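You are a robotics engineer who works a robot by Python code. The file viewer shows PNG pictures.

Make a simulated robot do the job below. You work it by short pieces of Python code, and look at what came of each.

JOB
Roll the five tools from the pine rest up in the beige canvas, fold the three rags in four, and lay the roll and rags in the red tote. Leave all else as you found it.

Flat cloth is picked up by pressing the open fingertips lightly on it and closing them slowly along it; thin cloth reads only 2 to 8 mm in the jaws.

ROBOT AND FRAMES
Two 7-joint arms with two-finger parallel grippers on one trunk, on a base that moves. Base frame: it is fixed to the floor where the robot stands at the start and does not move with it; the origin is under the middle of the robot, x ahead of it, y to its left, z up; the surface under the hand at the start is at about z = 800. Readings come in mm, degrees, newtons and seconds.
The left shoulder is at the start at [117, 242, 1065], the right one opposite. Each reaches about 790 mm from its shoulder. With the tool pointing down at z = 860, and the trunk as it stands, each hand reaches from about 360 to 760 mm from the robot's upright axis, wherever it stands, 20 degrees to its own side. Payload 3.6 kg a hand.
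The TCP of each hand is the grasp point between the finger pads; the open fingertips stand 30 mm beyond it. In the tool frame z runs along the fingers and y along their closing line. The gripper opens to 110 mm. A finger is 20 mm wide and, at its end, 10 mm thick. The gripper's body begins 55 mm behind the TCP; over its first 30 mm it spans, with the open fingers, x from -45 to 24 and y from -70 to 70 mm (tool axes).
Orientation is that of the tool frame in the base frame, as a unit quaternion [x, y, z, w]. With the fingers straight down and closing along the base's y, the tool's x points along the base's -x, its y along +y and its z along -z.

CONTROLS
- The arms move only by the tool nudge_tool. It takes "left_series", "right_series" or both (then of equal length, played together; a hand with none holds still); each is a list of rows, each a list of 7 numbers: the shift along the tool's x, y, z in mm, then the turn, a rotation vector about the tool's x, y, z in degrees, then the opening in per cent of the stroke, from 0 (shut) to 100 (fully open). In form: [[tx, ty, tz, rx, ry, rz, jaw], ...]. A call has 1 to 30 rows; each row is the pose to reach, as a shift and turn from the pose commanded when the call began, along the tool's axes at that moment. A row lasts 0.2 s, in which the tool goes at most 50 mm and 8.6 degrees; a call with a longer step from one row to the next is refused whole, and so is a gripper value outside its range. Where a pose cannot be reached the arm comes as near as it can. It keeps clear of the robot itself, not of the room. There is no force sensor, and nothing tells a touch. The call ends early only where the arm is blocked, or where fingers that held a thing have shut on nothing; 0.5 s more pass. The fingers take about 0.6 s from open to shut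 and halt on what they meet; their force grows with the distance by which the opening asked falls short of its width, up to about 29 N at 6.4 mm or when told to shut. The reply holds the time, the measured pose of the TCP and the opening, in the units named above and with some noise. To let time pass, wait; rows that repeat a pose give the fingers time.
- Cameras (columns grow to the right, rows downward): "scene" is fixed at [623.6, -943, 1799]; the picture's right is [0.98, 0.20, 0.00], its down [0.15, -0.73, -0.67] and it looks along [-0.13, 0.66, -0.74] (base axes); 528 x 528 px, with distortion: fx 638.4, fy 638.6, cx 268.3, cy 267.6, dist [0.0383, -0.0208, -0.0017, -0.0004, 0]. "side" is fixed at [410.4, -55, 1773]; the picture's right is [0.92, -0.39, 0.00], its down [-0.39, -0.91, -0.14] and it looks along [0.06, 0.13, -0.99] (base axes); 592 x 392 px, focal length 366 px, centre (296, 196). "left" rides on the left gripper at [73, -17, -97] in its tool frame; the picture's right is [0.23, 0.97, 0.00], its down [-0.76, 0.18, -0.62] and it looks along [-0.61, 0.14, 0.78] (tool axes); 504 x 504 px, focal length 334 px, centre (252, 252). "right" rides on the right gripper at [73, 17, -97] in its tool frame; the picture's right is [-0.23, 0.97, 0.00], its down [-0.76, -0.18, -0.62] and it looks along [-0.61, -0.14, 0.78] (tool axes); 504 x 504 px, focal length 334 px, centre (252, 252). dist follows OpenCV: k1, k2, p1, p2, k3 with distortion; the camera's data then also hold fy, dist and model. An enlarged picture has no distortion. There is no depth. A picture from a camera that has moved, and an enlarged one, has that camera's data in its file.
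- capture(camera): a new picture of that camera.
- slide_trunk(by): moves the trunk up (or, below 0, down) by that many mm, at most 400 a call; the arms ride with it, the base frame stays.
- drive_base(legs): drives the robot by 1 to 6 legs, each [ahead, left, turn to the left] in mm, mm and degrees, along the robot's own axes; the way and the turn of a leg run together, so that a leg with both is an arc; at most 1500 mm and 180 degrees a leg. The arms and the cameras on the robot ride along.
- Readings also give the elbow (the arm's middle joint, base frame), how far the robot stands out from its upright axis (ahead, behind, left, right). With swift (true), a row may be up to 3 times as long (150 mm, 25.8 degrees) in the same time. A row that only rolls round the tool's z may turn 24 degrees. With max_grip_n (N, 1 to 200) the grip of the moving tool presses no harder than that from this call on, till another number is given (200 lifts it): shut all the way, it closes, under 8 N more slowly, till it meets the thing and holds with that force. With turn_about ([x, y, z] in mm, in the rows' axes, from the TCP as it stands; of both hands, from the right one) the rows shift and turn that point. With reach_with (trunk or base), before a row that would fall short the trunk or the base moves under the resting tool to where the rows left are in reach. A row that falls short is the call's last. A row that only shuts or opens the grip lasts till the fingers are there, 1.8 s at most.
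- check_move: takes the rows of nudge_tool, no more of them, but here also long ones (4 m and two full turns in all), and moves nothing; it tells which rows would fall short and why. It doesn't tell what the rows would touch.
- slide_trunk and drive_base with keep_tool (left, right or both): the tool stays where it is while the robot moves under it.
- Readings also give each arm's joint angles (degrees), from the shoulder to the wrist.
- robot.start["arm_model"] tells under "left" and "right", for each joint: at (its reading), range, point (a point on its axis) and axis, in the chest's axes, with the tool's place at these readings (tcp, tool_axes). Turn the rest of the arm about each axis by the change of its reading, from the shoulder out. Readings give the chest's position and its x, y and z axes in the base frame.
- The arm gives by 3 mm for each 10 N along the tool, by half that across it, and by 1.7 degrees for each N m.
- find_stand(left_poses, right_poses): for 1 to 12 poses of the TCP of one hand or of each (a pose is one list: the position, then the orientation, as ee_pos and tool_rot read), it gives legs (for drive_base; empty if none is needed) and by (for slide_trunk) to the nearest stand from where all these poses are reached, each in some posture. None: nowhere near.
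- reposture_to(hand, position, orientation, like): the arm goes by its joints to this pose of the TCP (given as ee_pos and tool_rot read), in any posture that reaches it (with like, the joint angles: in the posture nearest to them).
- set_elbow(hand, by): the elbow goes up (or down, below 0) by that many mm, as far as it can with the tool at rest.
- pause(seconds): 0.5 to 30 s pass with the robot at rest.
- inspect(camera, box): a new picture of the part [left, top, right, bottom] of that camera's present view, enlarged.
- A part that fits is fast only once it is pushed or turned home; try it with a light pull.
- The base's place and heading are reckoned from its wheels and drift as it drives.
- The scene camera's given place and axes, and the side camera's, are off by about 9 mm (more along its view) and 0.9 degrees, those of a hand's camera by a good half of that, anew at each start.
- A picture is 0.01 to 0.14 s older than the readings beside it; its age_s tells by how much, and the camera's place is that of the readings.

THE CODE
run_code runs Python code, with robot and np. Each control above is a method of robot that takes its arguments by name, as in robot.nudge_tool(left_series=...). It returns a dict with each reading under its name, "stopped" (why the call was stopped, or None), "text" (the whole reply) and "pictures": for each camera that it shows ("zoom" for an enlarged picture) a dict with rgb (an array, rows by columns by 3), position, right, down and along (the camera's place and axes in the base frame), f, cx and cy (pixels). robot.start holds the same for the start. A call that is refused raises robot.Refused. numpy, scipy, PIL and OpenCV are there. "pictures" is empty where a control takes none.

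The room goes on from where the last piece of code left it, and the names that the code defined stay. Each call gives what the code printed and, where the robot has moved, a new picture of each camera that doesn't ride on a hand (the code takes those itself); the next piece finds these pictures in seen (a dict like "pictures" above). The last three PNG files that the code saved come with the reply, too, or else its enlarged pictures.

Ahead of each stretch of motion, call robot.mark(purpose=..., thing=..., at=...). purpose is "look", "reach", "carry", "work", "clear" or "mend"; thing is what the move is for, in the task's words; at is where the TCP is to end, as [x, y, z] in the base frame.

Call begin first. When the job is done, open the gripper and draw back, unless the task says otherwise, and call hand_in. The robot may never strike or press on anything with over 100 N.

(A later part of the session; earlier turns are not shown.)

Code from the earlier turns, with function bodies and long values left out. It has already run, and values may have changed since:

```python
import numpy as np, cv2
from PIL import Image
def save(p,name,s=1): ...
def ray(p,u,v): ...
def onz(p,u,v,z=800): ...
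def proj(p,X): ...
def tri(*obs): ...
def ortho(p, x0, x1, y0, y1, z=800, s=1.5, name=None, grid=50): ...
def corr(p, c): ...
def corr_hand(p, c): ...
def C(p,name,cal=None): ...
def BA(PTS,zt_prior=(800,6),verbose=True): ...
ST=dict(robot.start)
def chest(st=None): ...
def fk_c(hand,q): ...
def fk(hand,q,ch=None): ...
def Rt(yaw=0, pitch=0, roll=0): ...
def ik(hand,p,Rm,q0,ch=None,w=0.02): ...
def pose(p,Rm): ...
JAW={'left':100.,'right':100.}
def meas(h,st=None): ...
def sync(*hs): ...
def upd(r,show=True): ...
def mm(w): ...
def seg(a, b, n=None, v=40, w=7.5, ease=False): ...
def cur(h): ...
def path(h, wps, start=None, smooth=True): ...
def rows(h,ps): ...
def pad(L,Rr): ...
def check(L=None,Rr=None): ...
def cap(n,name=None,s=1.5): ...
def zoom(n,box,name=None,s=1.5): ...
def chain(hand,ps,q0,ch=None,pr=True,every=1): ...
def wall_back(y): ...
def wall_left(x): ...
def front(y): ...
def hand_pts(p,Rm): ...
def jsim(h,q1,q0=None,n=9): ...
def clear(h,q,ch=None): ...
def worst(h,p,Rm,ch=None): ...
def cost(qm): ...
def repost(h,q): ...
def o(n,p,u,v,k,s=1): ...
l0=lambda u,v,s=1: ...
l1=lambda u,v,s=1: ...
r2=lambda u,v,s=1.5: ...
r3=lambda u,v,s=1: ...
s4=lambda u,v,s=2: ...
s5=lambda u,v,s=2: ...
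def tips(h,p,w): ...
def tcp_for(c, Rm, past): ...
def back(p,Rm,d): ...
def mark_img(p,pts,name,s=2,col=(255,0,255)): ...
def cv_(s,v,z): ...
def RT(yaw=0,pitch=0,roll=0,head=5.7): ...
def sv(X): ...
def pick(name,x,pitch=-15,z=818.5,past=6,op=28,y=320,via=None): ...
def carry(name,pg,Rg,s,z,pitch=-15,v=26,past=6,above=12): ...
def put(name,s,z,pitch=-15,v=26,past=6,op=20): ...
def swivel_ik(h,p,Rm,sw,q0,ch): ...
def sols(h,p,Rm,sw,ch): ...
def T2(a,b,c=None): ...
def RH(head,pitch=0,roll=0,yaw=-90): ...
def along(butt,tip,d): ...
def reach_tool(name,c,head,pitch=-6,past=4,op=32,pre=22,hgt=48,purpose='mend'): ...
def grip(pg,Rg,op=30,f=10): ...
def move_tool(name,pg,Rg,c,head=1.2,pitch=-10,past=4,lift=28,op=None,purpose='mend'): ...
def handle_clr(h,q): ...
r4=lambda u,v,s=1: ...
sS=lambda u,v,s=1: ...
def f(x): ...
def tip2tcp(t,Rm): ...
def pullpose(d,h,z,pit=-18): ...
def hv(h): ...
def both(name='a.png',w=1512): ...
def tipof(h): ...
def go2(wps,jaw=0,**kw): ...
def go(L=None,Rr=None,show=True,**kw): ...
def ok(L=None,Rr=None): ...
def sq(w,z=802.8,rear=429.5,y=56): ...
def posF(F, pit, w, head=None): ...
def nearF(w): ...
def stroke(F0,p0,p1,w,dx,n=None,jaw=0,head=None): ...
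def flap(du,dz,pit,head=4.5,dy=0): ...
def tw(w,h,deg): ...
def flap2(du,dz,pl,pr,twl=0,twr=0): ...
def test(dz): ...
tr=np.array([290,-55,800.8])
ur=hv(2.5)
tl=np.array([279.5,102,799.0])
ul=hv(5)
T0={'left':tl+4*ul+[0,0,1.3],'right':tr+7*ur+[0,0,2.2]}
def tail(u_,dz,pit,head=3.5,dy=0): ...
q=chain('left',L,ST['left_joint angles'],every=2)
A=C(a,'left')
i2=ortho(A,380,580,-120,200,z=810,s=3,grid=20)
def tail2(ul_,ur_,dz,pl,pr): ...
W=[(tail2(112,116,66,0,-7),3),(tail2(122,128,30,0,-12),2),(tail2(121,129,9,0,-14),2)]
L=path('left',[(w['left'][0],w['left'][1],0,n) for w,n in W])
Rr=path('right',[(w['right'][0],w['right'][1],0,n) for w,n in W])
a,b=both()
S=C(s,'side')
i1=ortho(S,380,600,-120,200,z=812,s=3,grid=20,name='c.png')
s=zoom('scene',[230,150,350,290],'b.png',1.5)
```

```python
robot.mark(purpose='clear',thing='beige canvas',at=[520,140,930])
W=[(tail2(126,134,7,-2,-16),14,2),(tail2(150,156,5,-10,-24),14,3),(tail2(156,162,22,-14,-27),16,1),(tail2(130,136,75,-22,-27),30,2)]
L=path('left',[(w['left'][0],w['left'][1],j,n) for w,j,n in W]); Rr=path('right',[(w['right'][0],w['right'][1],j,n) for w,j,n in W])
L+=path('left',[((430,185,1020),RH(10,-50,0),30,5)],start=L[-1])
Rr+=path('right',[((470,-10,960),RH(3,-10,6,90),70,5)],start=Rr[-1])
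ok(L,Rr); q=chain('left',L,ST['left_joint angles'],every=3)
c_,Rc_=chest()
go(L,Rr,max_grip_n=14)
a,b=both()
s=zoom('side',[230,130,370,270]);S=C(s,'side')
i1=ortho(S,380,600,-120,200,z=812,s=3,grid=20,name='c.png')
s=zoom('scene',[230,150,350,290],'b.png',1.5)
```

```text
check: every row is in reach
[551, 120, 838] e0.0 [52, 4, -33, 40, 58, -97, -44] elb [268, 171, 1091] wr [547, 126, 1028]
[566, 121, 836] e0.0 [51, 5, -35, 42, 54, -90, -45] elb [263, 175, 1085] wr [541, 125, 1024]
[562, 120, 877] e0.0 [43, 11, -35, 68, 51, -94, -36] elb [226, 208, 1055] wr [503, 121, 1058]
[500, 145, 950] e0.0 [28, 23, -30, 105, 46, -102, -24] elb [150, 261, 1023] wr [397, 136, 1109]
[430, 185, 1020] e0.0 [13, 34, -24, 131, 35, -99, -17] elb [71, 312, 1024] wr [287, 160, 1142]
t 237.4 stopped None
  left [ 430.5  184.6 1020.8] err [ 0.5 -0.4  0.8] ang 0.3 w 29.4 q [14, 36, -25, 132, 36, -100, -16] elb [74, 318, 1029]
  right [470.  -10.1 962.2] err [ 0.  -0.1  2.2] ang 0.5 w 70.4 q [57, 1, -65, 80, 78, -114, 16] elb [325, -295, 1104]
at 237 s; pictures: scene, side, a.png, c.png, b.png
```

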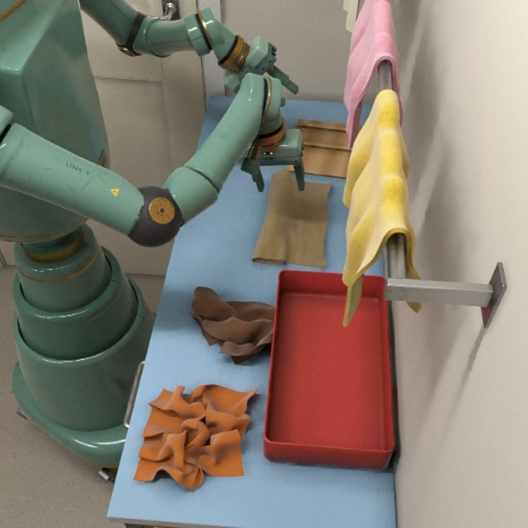

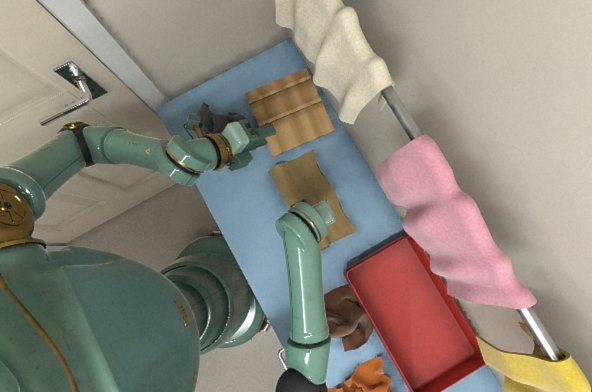

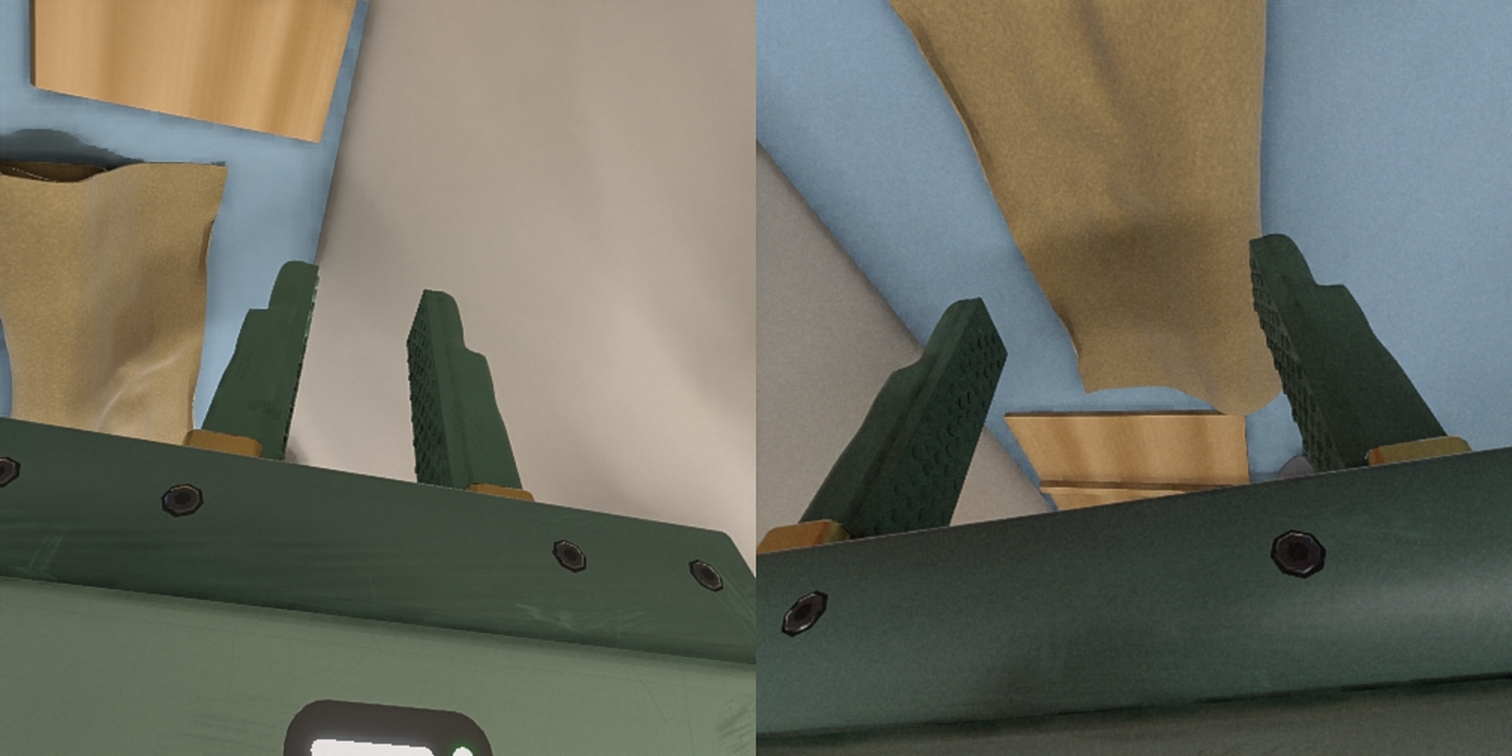

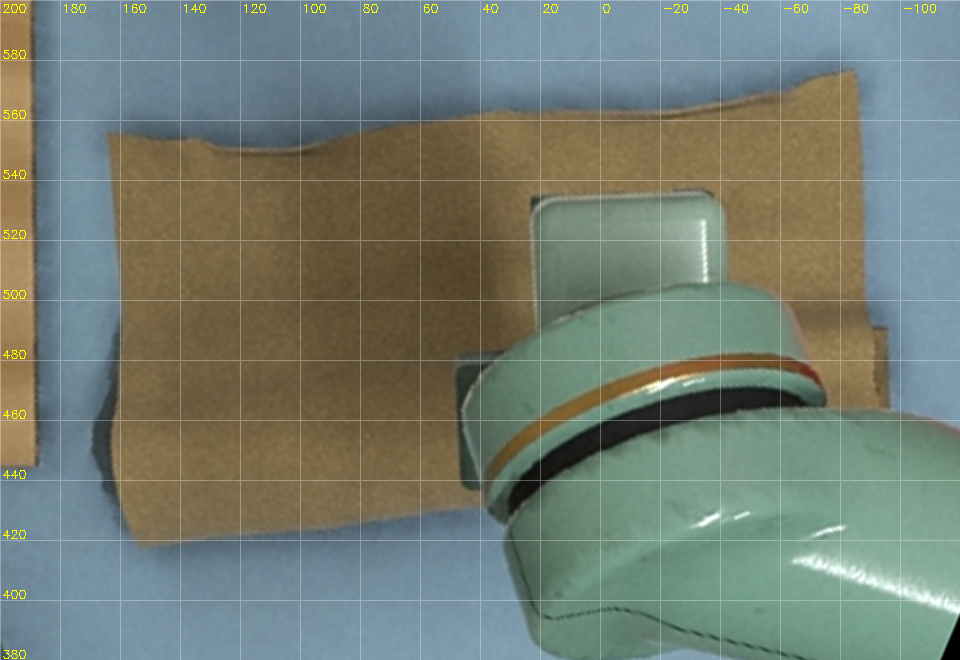

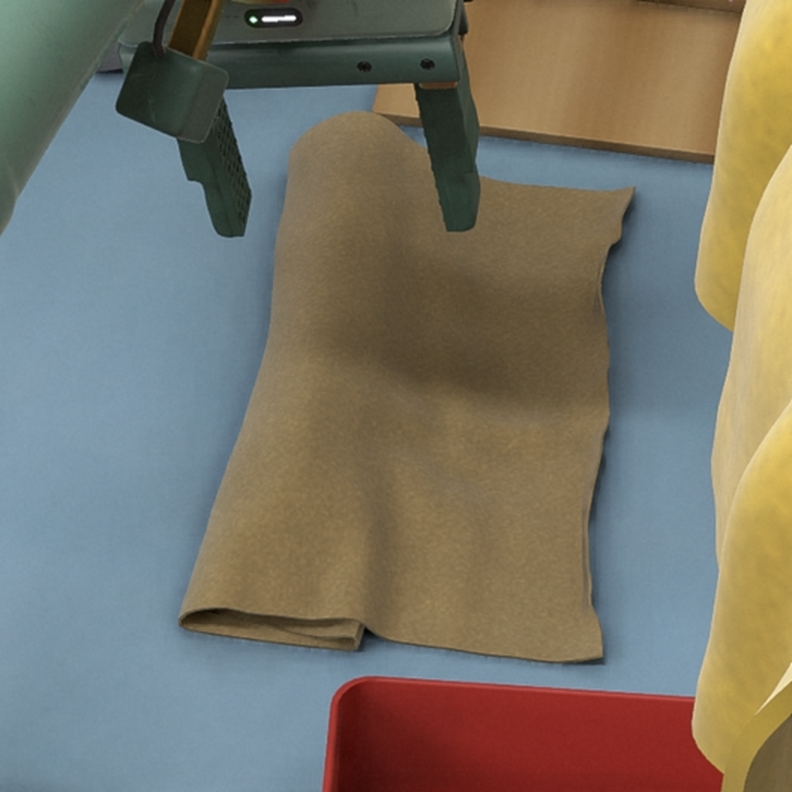

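```python
robot.mark(purpose='reach',thing='the roll',at=[464,53,836])
r=robot.slide_trunk(by=-115,keep_tool='right'); upd(r,True); sync()
print(ST['chest position'], handle_clr('left',np.array(ST['left_joint angles'])))
RG=RH(4.5,0,4,90)
ps=[((464,53,900),RG),((464,53,836),RG),((460,40,975),RG),((450,-150,975),RG),((460,-310,970),RG),((560,-303,940),RG),((620,-298,880),RG),((668,-294,840),RG)]
q=chain('right',ps,ST['right_joint angles'])
s=zoom('side',[330,220,520,392]);S=C(s,'side')
i1=ortho(S,470,760,-540,-120,z=872,s=2.2,grid=20,name='c.png')
s=zoom('scene',[250,255,410,480]);S=C(s,'scene')
i1=ortho(S,470,760,-540,-120,z=803,s=2.2,grid=20,name='b.png')
i1=ortho(S,470,760,-540,-120,z=872,s=2.2,grid=20,name='a.png')
```

```text
t 239.8 stopped None
  left [430.9 185.  906. ] err [   0.9    0.  -114. ] ang 0.4 w 29.4 q [14, 36, -23, 138, 35, -102, -14] elb [81, 323, 909]
  right [470.4 -10.3 962.1] err [ 0.4 -0.3  2.1] ang 0.1 w 70.4 q [75, 3, -64, 94, 105, -134, 40] elb [390, -298, 1045]
[58.9, -98.4, 1167.6] 73.18499289610878
[464, 53, 900] e0.0 [71, -11, -65, 69, 98, -126, 24] elb [364, -225, 1032] wr [465, 40, 1090]
[464, 53, 836] e0.0 [66, -11, -67, 64, 87, -115, 15] elb [349, -225, 1007] wr [465, 40, 1026]
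[460, 40, 975] e0.0 [85, -6, -70, 75, 116, -128, 33] elb [395, -246, 1096] wr [461, 27, 1165]
[450, -150, 975] e0.0 [82, 29, -69, 111, 126, -129, 35] elb [390, -436, 1088] wr [451, -163, 1165]
[460, -310, 970] e0.0 [73, 55, -58, 118, 128, -127, 14] elb [310, -560, 1089] wr [461, -323, 1160]
[560, -303, 940] e0.0 [72, 42, -56, 92, 119, -128, -1] elb [350, -503, 1066] wr [561, -316, 1130]
[620, -298, 880] e0.0 [71, 31, -55, 69, 104, -118, -20] elb [369, -452, 1045] wr [621, -311, 1070]
[668, -294, 840] e0.0 [75, 19, -57, 41, 94, -105, -40] elb [392, -388, 1056] wr [669, -307, 1030]
at 240 s; pictures: scene, side, c.png, b.png, a.png
```

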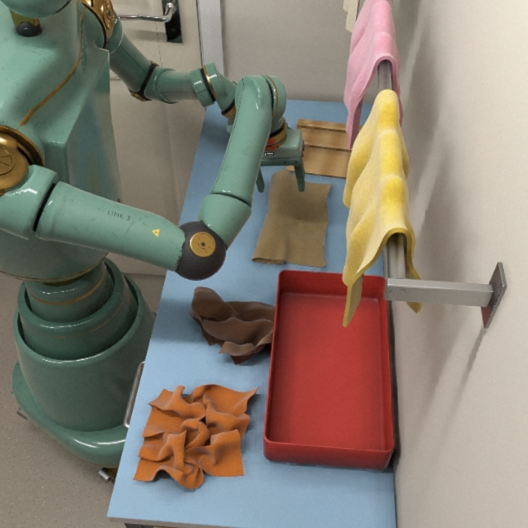

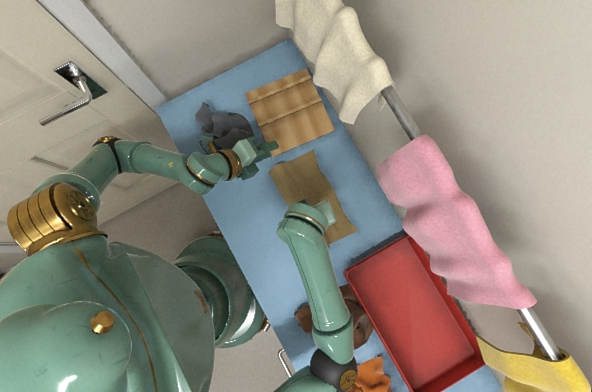

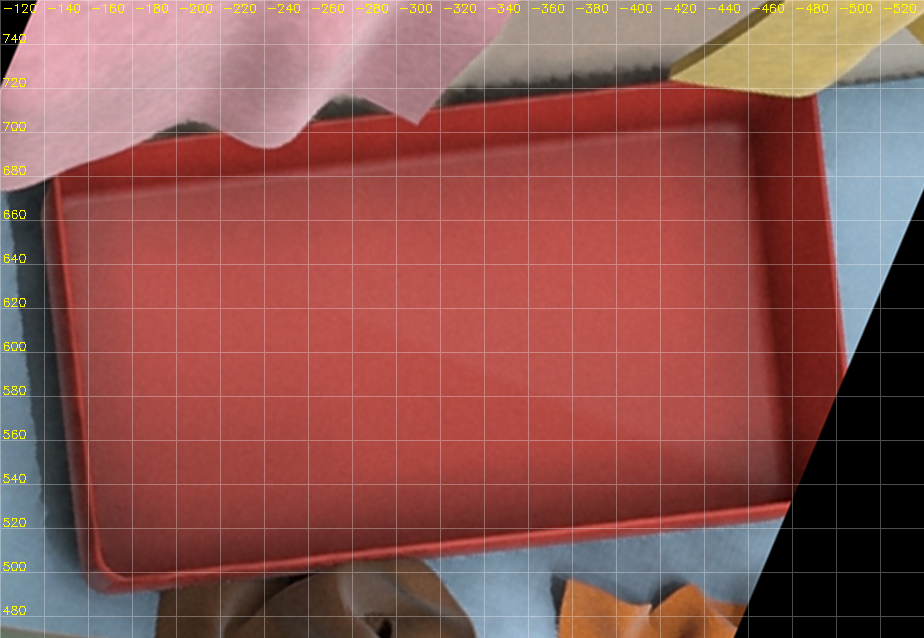

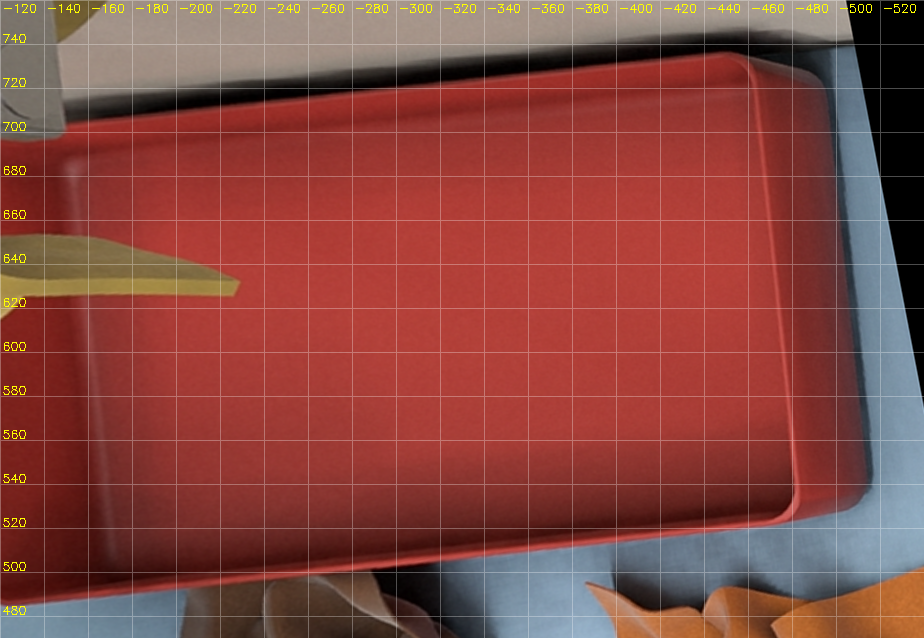

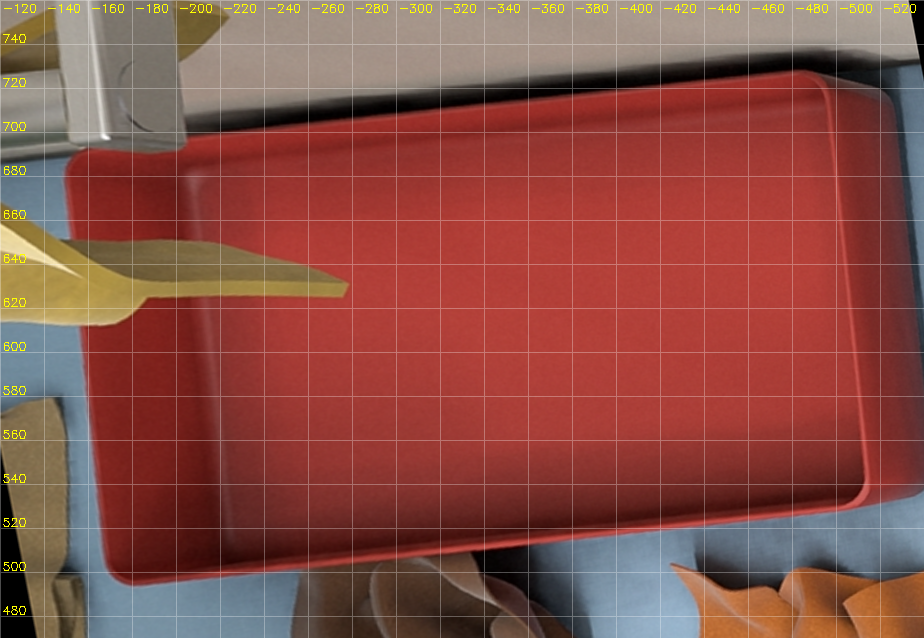

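```python
Rr=path('right',[((464,53,882),RG,74,4)])
ok(None,Rr); go(None,Rr,max_grip_n=8)
b=cap('right','a.png');B=C(b,'right')
i1=ortho(B,400,600,-110,190,z=804,s=3,grid=10)
i2=ortho(B,400,600,-110,190,z=818,s=3,grid=10)
Image.fromarray(np.vstack([i1,i2])).save('b.png')
a=cap('left','c.png')
```

```text
check: every row is in reach
t 241.2 stopped None
  left [430.9 184.8 905.7] err [ 0.  -0.2 -0.3] ang 0.2 w 29.4 q [14, 36, -23, 138, 35, -102, -14] elb [81, 322, 909]
  right [463.8  52.9 881.1] err [-0.2 -0.1 -0.9] ang 0.2 w 74.2 q [69, -11, -64, 68, 94, -124, 22] elb [358, -226, 1020]
at 241 s; pictures: scene, side, a.png, b.png, c.png
```

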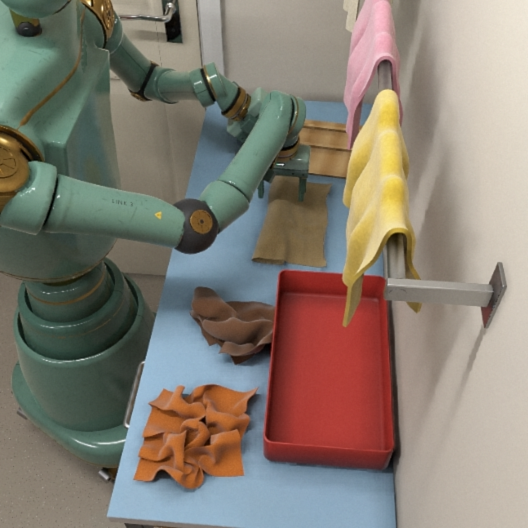

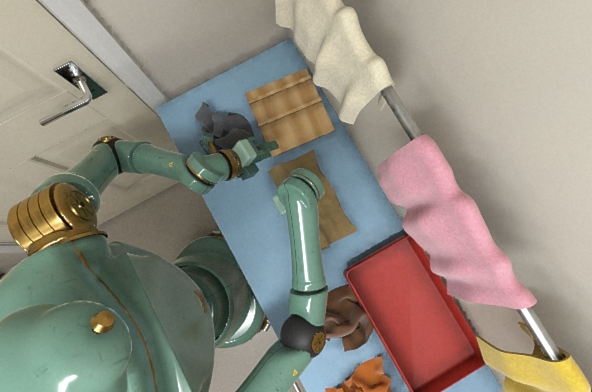

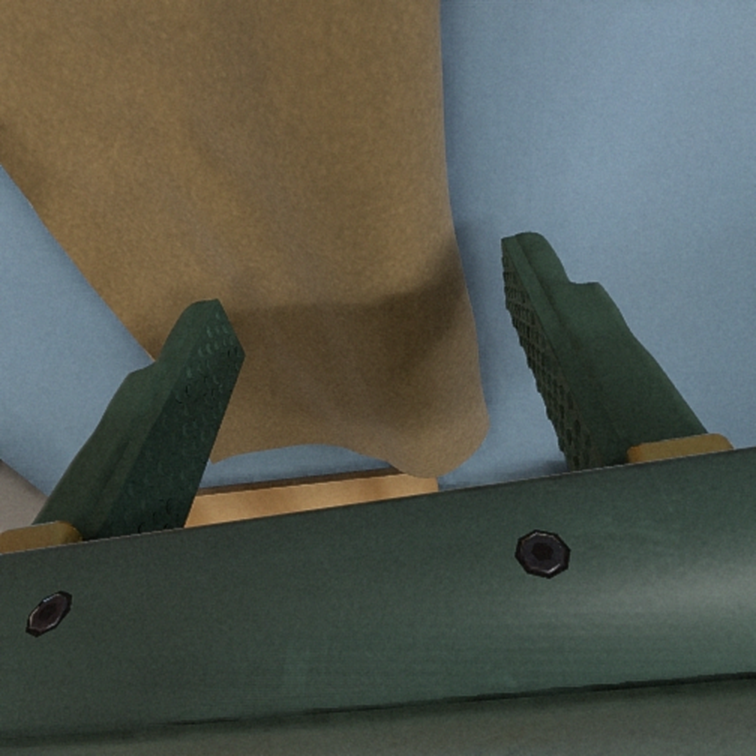

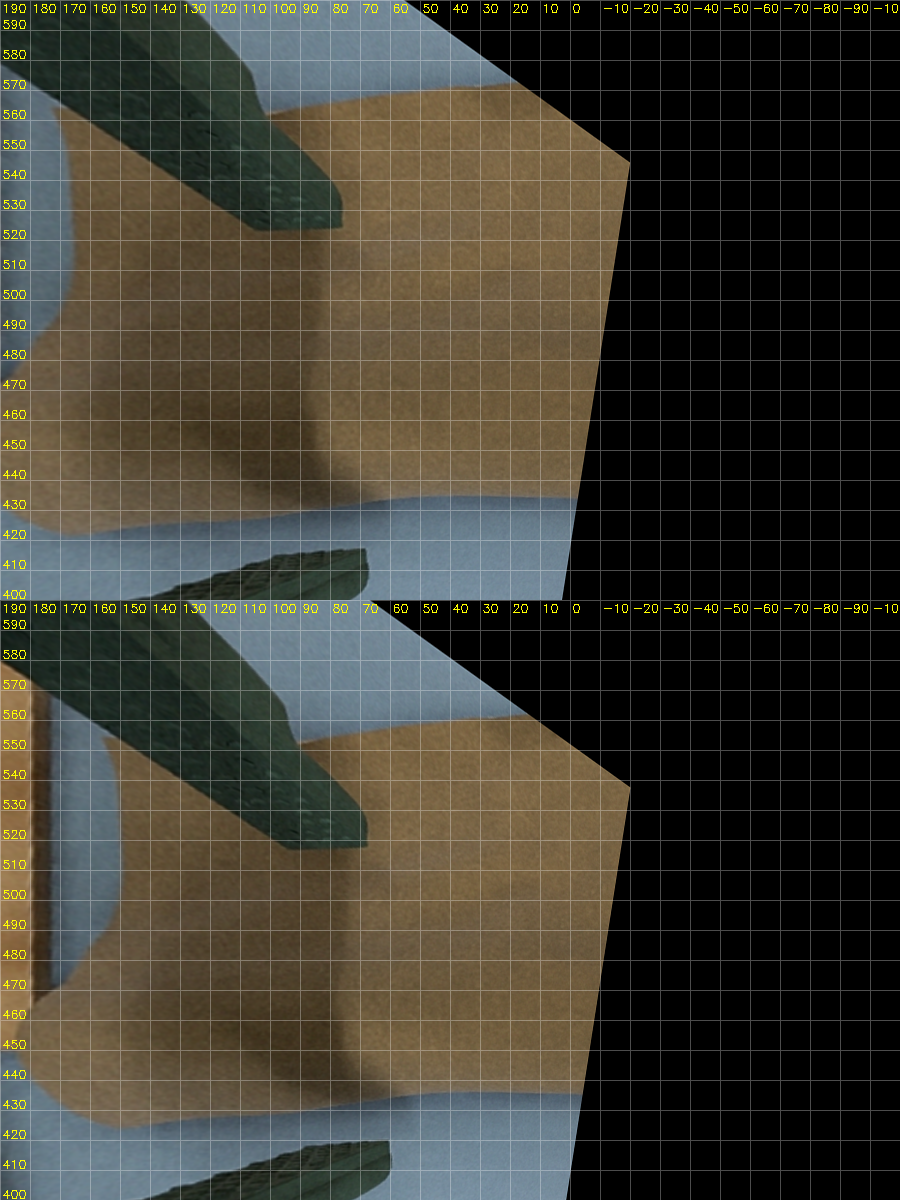

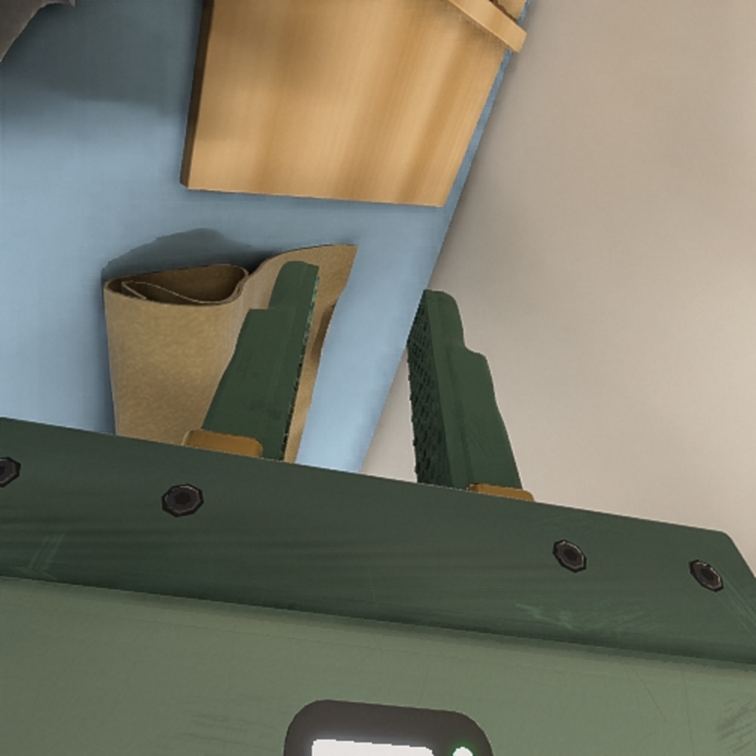

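```python
Rr=path('right',[((463,53,836.5),RG,74,4),(None,None,52,3),(None,None,0,1),(None,None,0,3)],smooth=False)
go(None,Rr,max_grip_n=8)
a,b=both()
s=zoom('scene',[230,150,350,290],'b.png',1.5)
```

```text
t 245.6 stopped None
  left [430.6 184.9 905.5] err [-0.3 -0.1 -0.5] ang 0.2 w 29.4 q [14, 36, -23, 138, 35, -102, -14] elb [81, 323, 909]
  right [463.1  53.2 835.9] err [ 0.1  0.2 -0.6] ang 0.2 w 42.9 q [65, -11, -66, 64, 86, -117, 15] elb [346, -224, 1002]
at 246 s; pictures: scene, side, a.png, b.png
```

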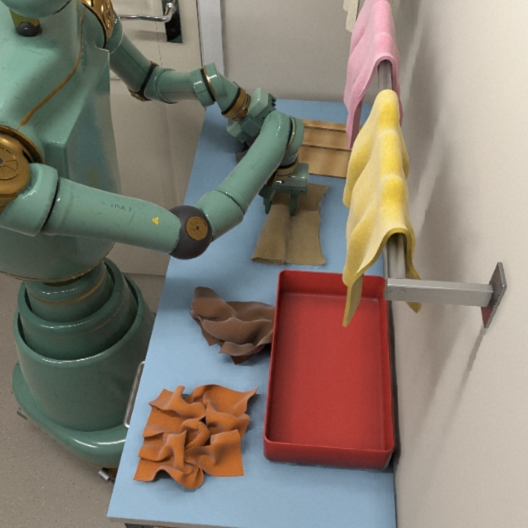

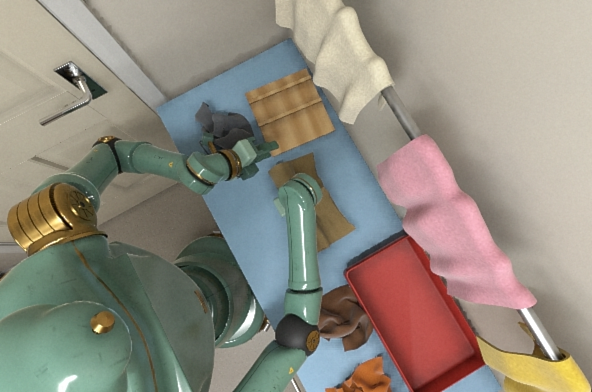

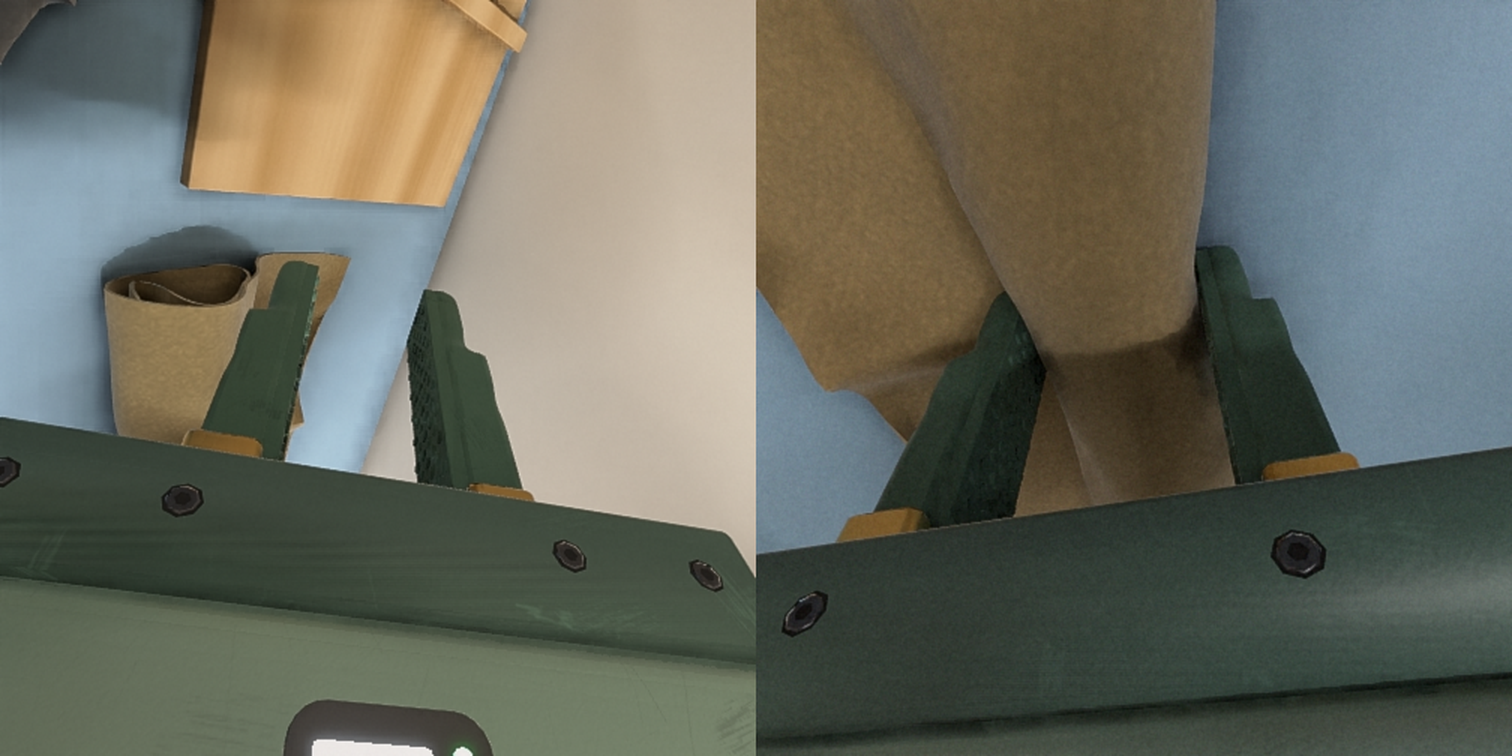

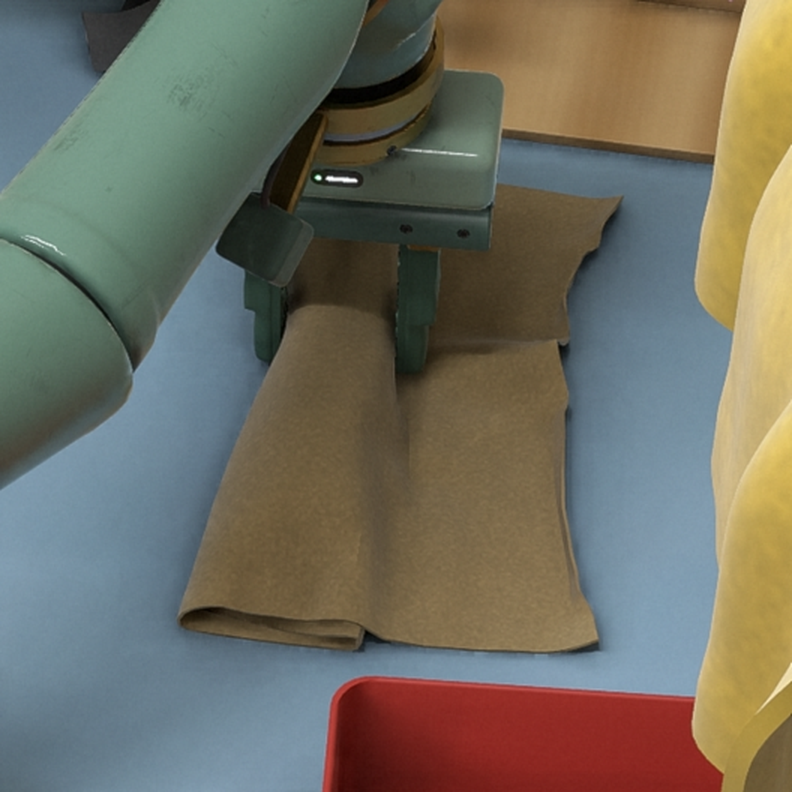

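```python
robot.mark(purpose='carry',thing='the roll',at=[665,-294,840])
Rr=path('right',[((463,53,846),RG,0,2),((463,50,885),RG,0,3)])
go(None,Rr,max_grip_n=10)
a,b=both()
s=zoom('scene',[230,140,350,280],'b.png',1.5)
```

```text
t 247.7 stopped stopped in row 5 (right hand): the held thing left the tool; the commanded pose is now the measured one
  left [430.7 184.9 905.5] err [-0.2 -0.1 -0.5] ang 0.2 w 29.4 q [14, 36, -23, 138, 35, -102, -14] elb [81, 323, 909]
  right [463.3  50.1 883.7] err [ 0.3  0.1 -1.3] ang 0.2 w 19.5 q [68, -11, -63, 69, 94, -126, 23] elb [357, -227, 1019]
t: 247.7
left_ee_pos: [430.7, 184.9, 905.5]
left_tool_rot: [0.585, 0.695, 0.321, 0.269]
left_gripper_width: 29.4
left_joint angles: [13.7, 36.2, -23.3, 137.7, 35.2, -102.1, -14.3]
left_elbow: [81.0, 323.0, 909.1]
right_ee_pos: [463.3, 50.1, 883.7]
right_tool_rot: [0.734, -0.678, -0.025, -0.025]
right_gripper_width: 19.5
right_joint angles: [68.0, -10.6, -63.3, 69.2, 93.9, -126.1, 22.7]
right_elbow: [357.0, -227.0, 1019.1]
right joints allow a turn about the tool's z of: [150.0, -190.0]
trunk travel left (down, up): [-281.0, 482.0]
robot x, y, heading: [-0.0, -106.4, 5.9]
stands out: [530.0, 270.0, 490.0, 300.0]
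chest position: [58.7, -98.4, 1168.0]
chest axes: [[0.981, 0.1014, -0.1653], [-0.1028, 0.9947, -0.0001], [0.1644, 0.0171, 0.9863]]
stopped in row 5 (right hand): the held thing left the tool; the commanded pose is now the measured one
Traceback (most recent call last):
  File "code114", line 3, in <module>
    go(None,Rr,max_grip_n=10)
    ~~^^^^^^^^^^^^^^^^^^^^^^^
  File "code71", line 4, in go
    r=_go(L,Rr,show,**kw)
  File "code8", line 69, in go
    print(r['text']); sync(*[h for h,x in(('left',L),('right',Rr)) if x]); raise RuntimeError('stopped')
                                                                           ^^^^^^^^^^^^^^^^^^^^^^^^^^^^^
RuntimeError: stopped
at 248 s; pictures: scene, side
```

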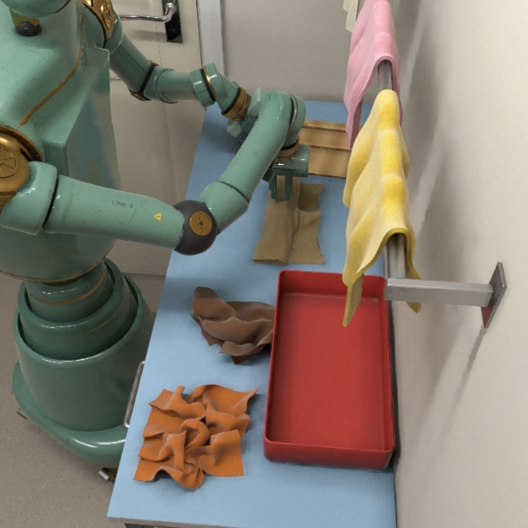

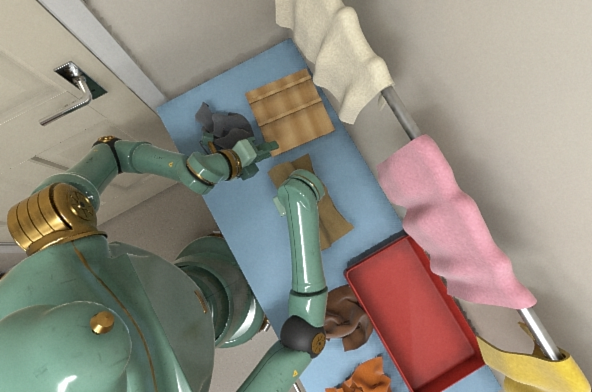

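```python
a,b=both()
s=zoom('scene',[230,150,350,280],'b.png',1.5)
z=zoom('left',[40,140,260,320],'c.png',1.5)
```

```text
at 249 s; pictures: a.png, b.png, c.png
```

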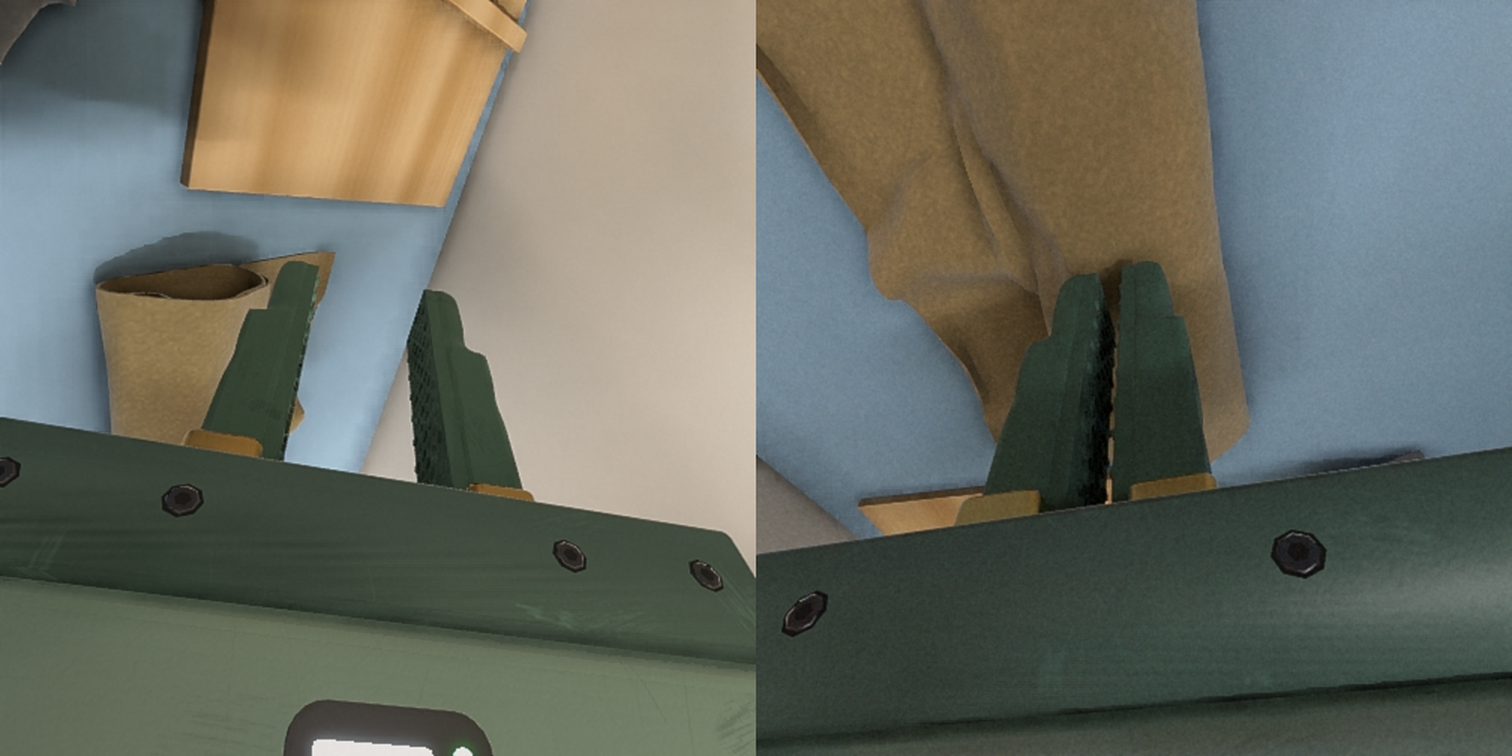

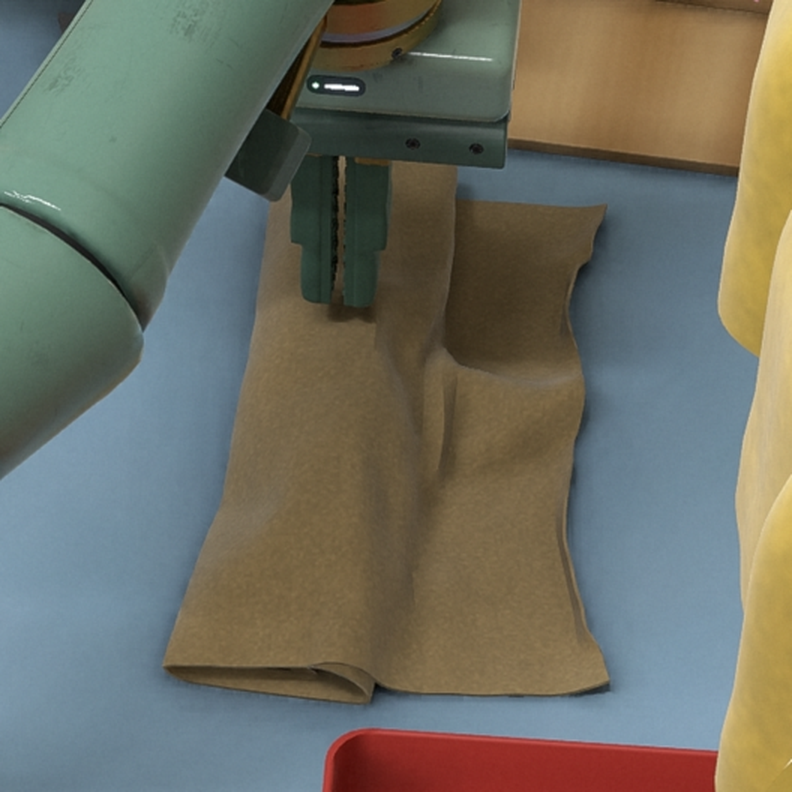

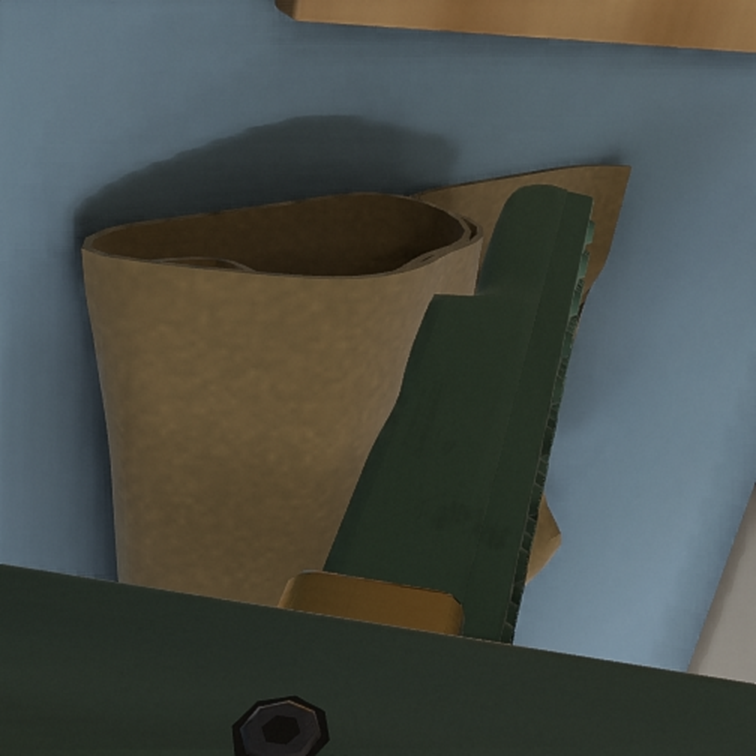

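```python
z=zoom('right',[40,0,320,280],'a.png',1.5)
s=zoom('scene',[250,180,330,270],'b.png',1.5)
B=C(b,'right');A=C(a,'left')
i1=ortho(B,400,600,-110,190,z=810,s=3,grid=10)
i2=ortho(A,400,600,-110,190,z=810,s=3,grid=10)
Image.fromarray(np.vstack([i1,i2])).save('c.png')
print(robot.pause if False else '', ST['right_gripper_width'])
```

```text
19.5
at 249 s; pictures: a.png, b.png, c.png
```

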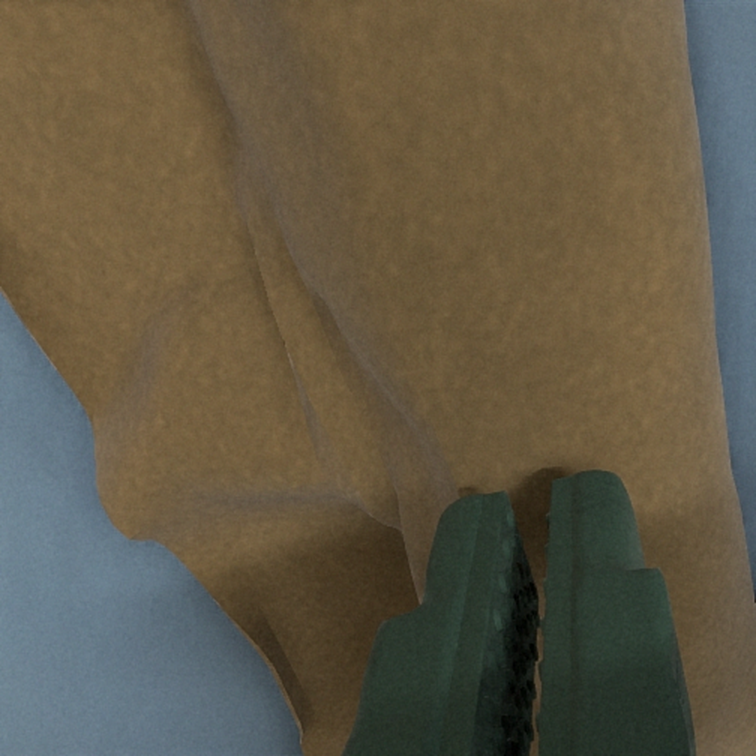

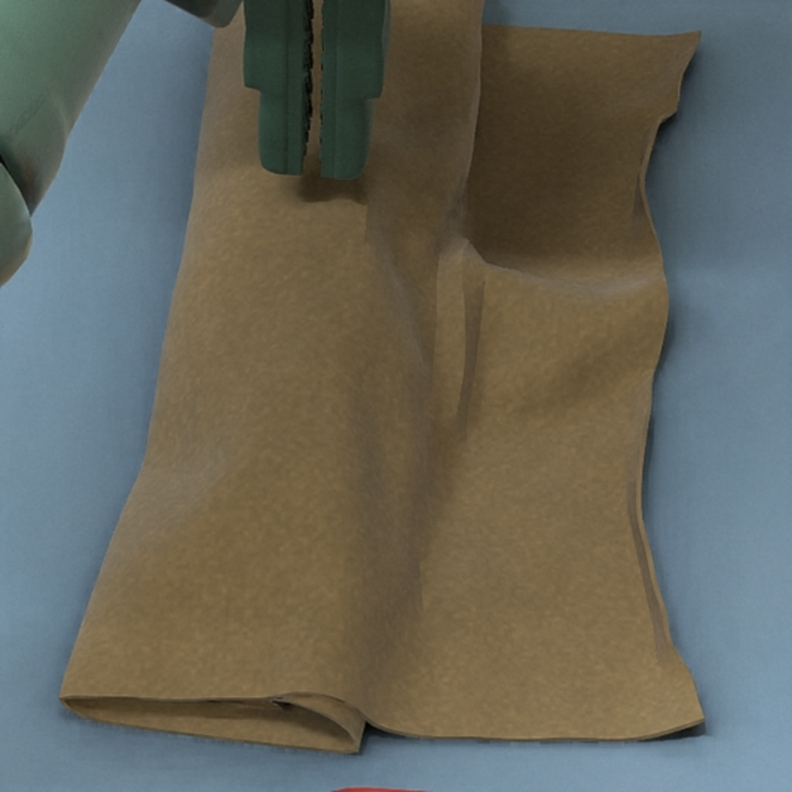

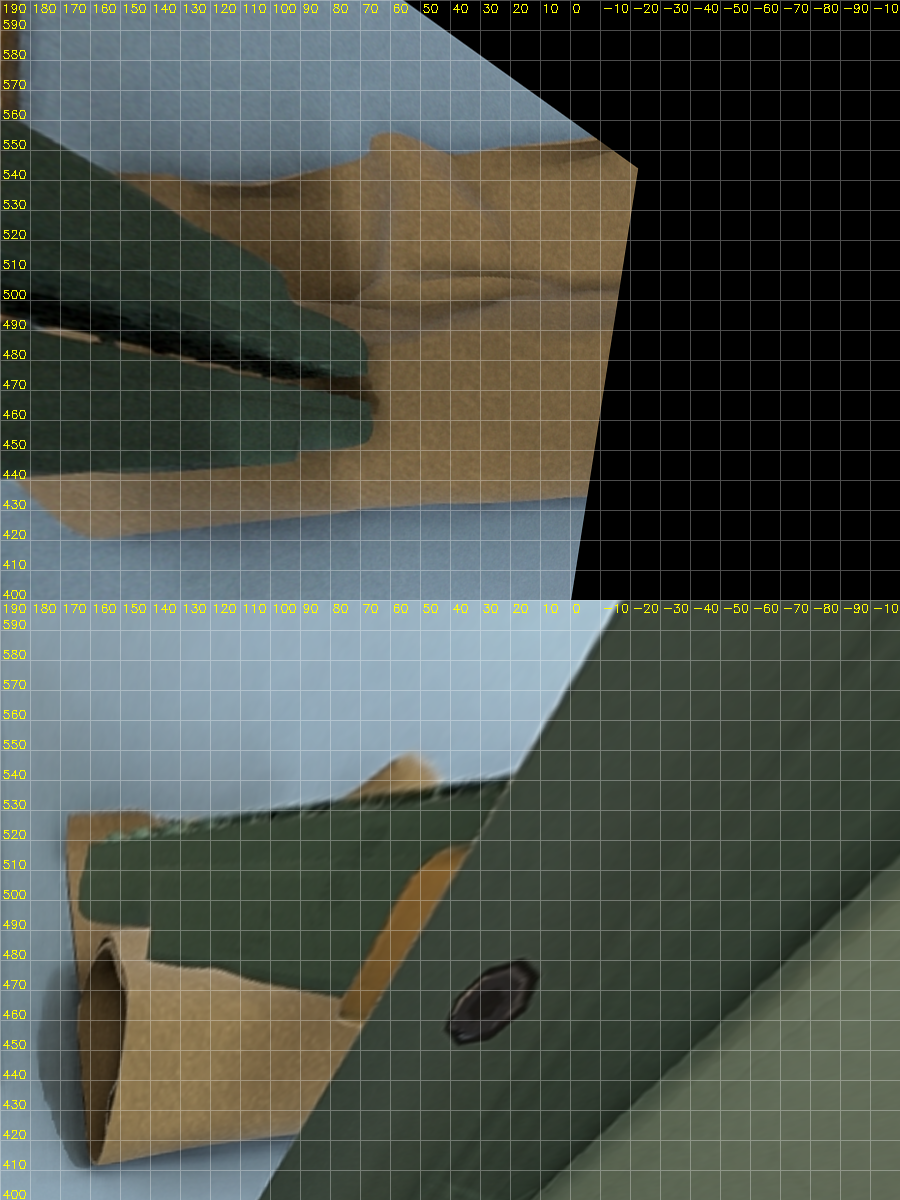

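```python
robot.mark(purpose='mend',thing='the roll',at=[473,53,834.5])
RG=RH(4.5,-1.5,1,90)
JAW['right']=mm(5)
Rr=path('right',[((464,52,888),RG,84,3),((464,53,850),RG,84,2),((464,53,834.8),RG,84,2),((473,53.7,834.8),RG,46,6),(None,None,0,2),(None,None,0,2)],smooth=False)
ok(None,Rr)
go(None,Rr,max_grip_n=200)
a,b=both()
s=zoom('scene',[230,150,350,280],'b.png',1.5)
z=zoom('left',[40,140,260,320],'c.png',1.5)
```

```text
check: every row is in reach
t 252.7 stopped None
  left [431.1 185.3 905.3] err [ 0.2  0.3 -0.7] ang 0.2 w 29.4 q [14, 36, -23, 138, 35, -102, -14] elb [81, 323, 909]
  right [475.5  53.7 836.8] err [2.5 0.  2. ] ang 0.6 w 24.3 q [66, -14, -66, 60, 84, -118, 14] elb [346, -212, 1012]
at 253 s; pictures: scene, side, a.png, b.png, c.png
```

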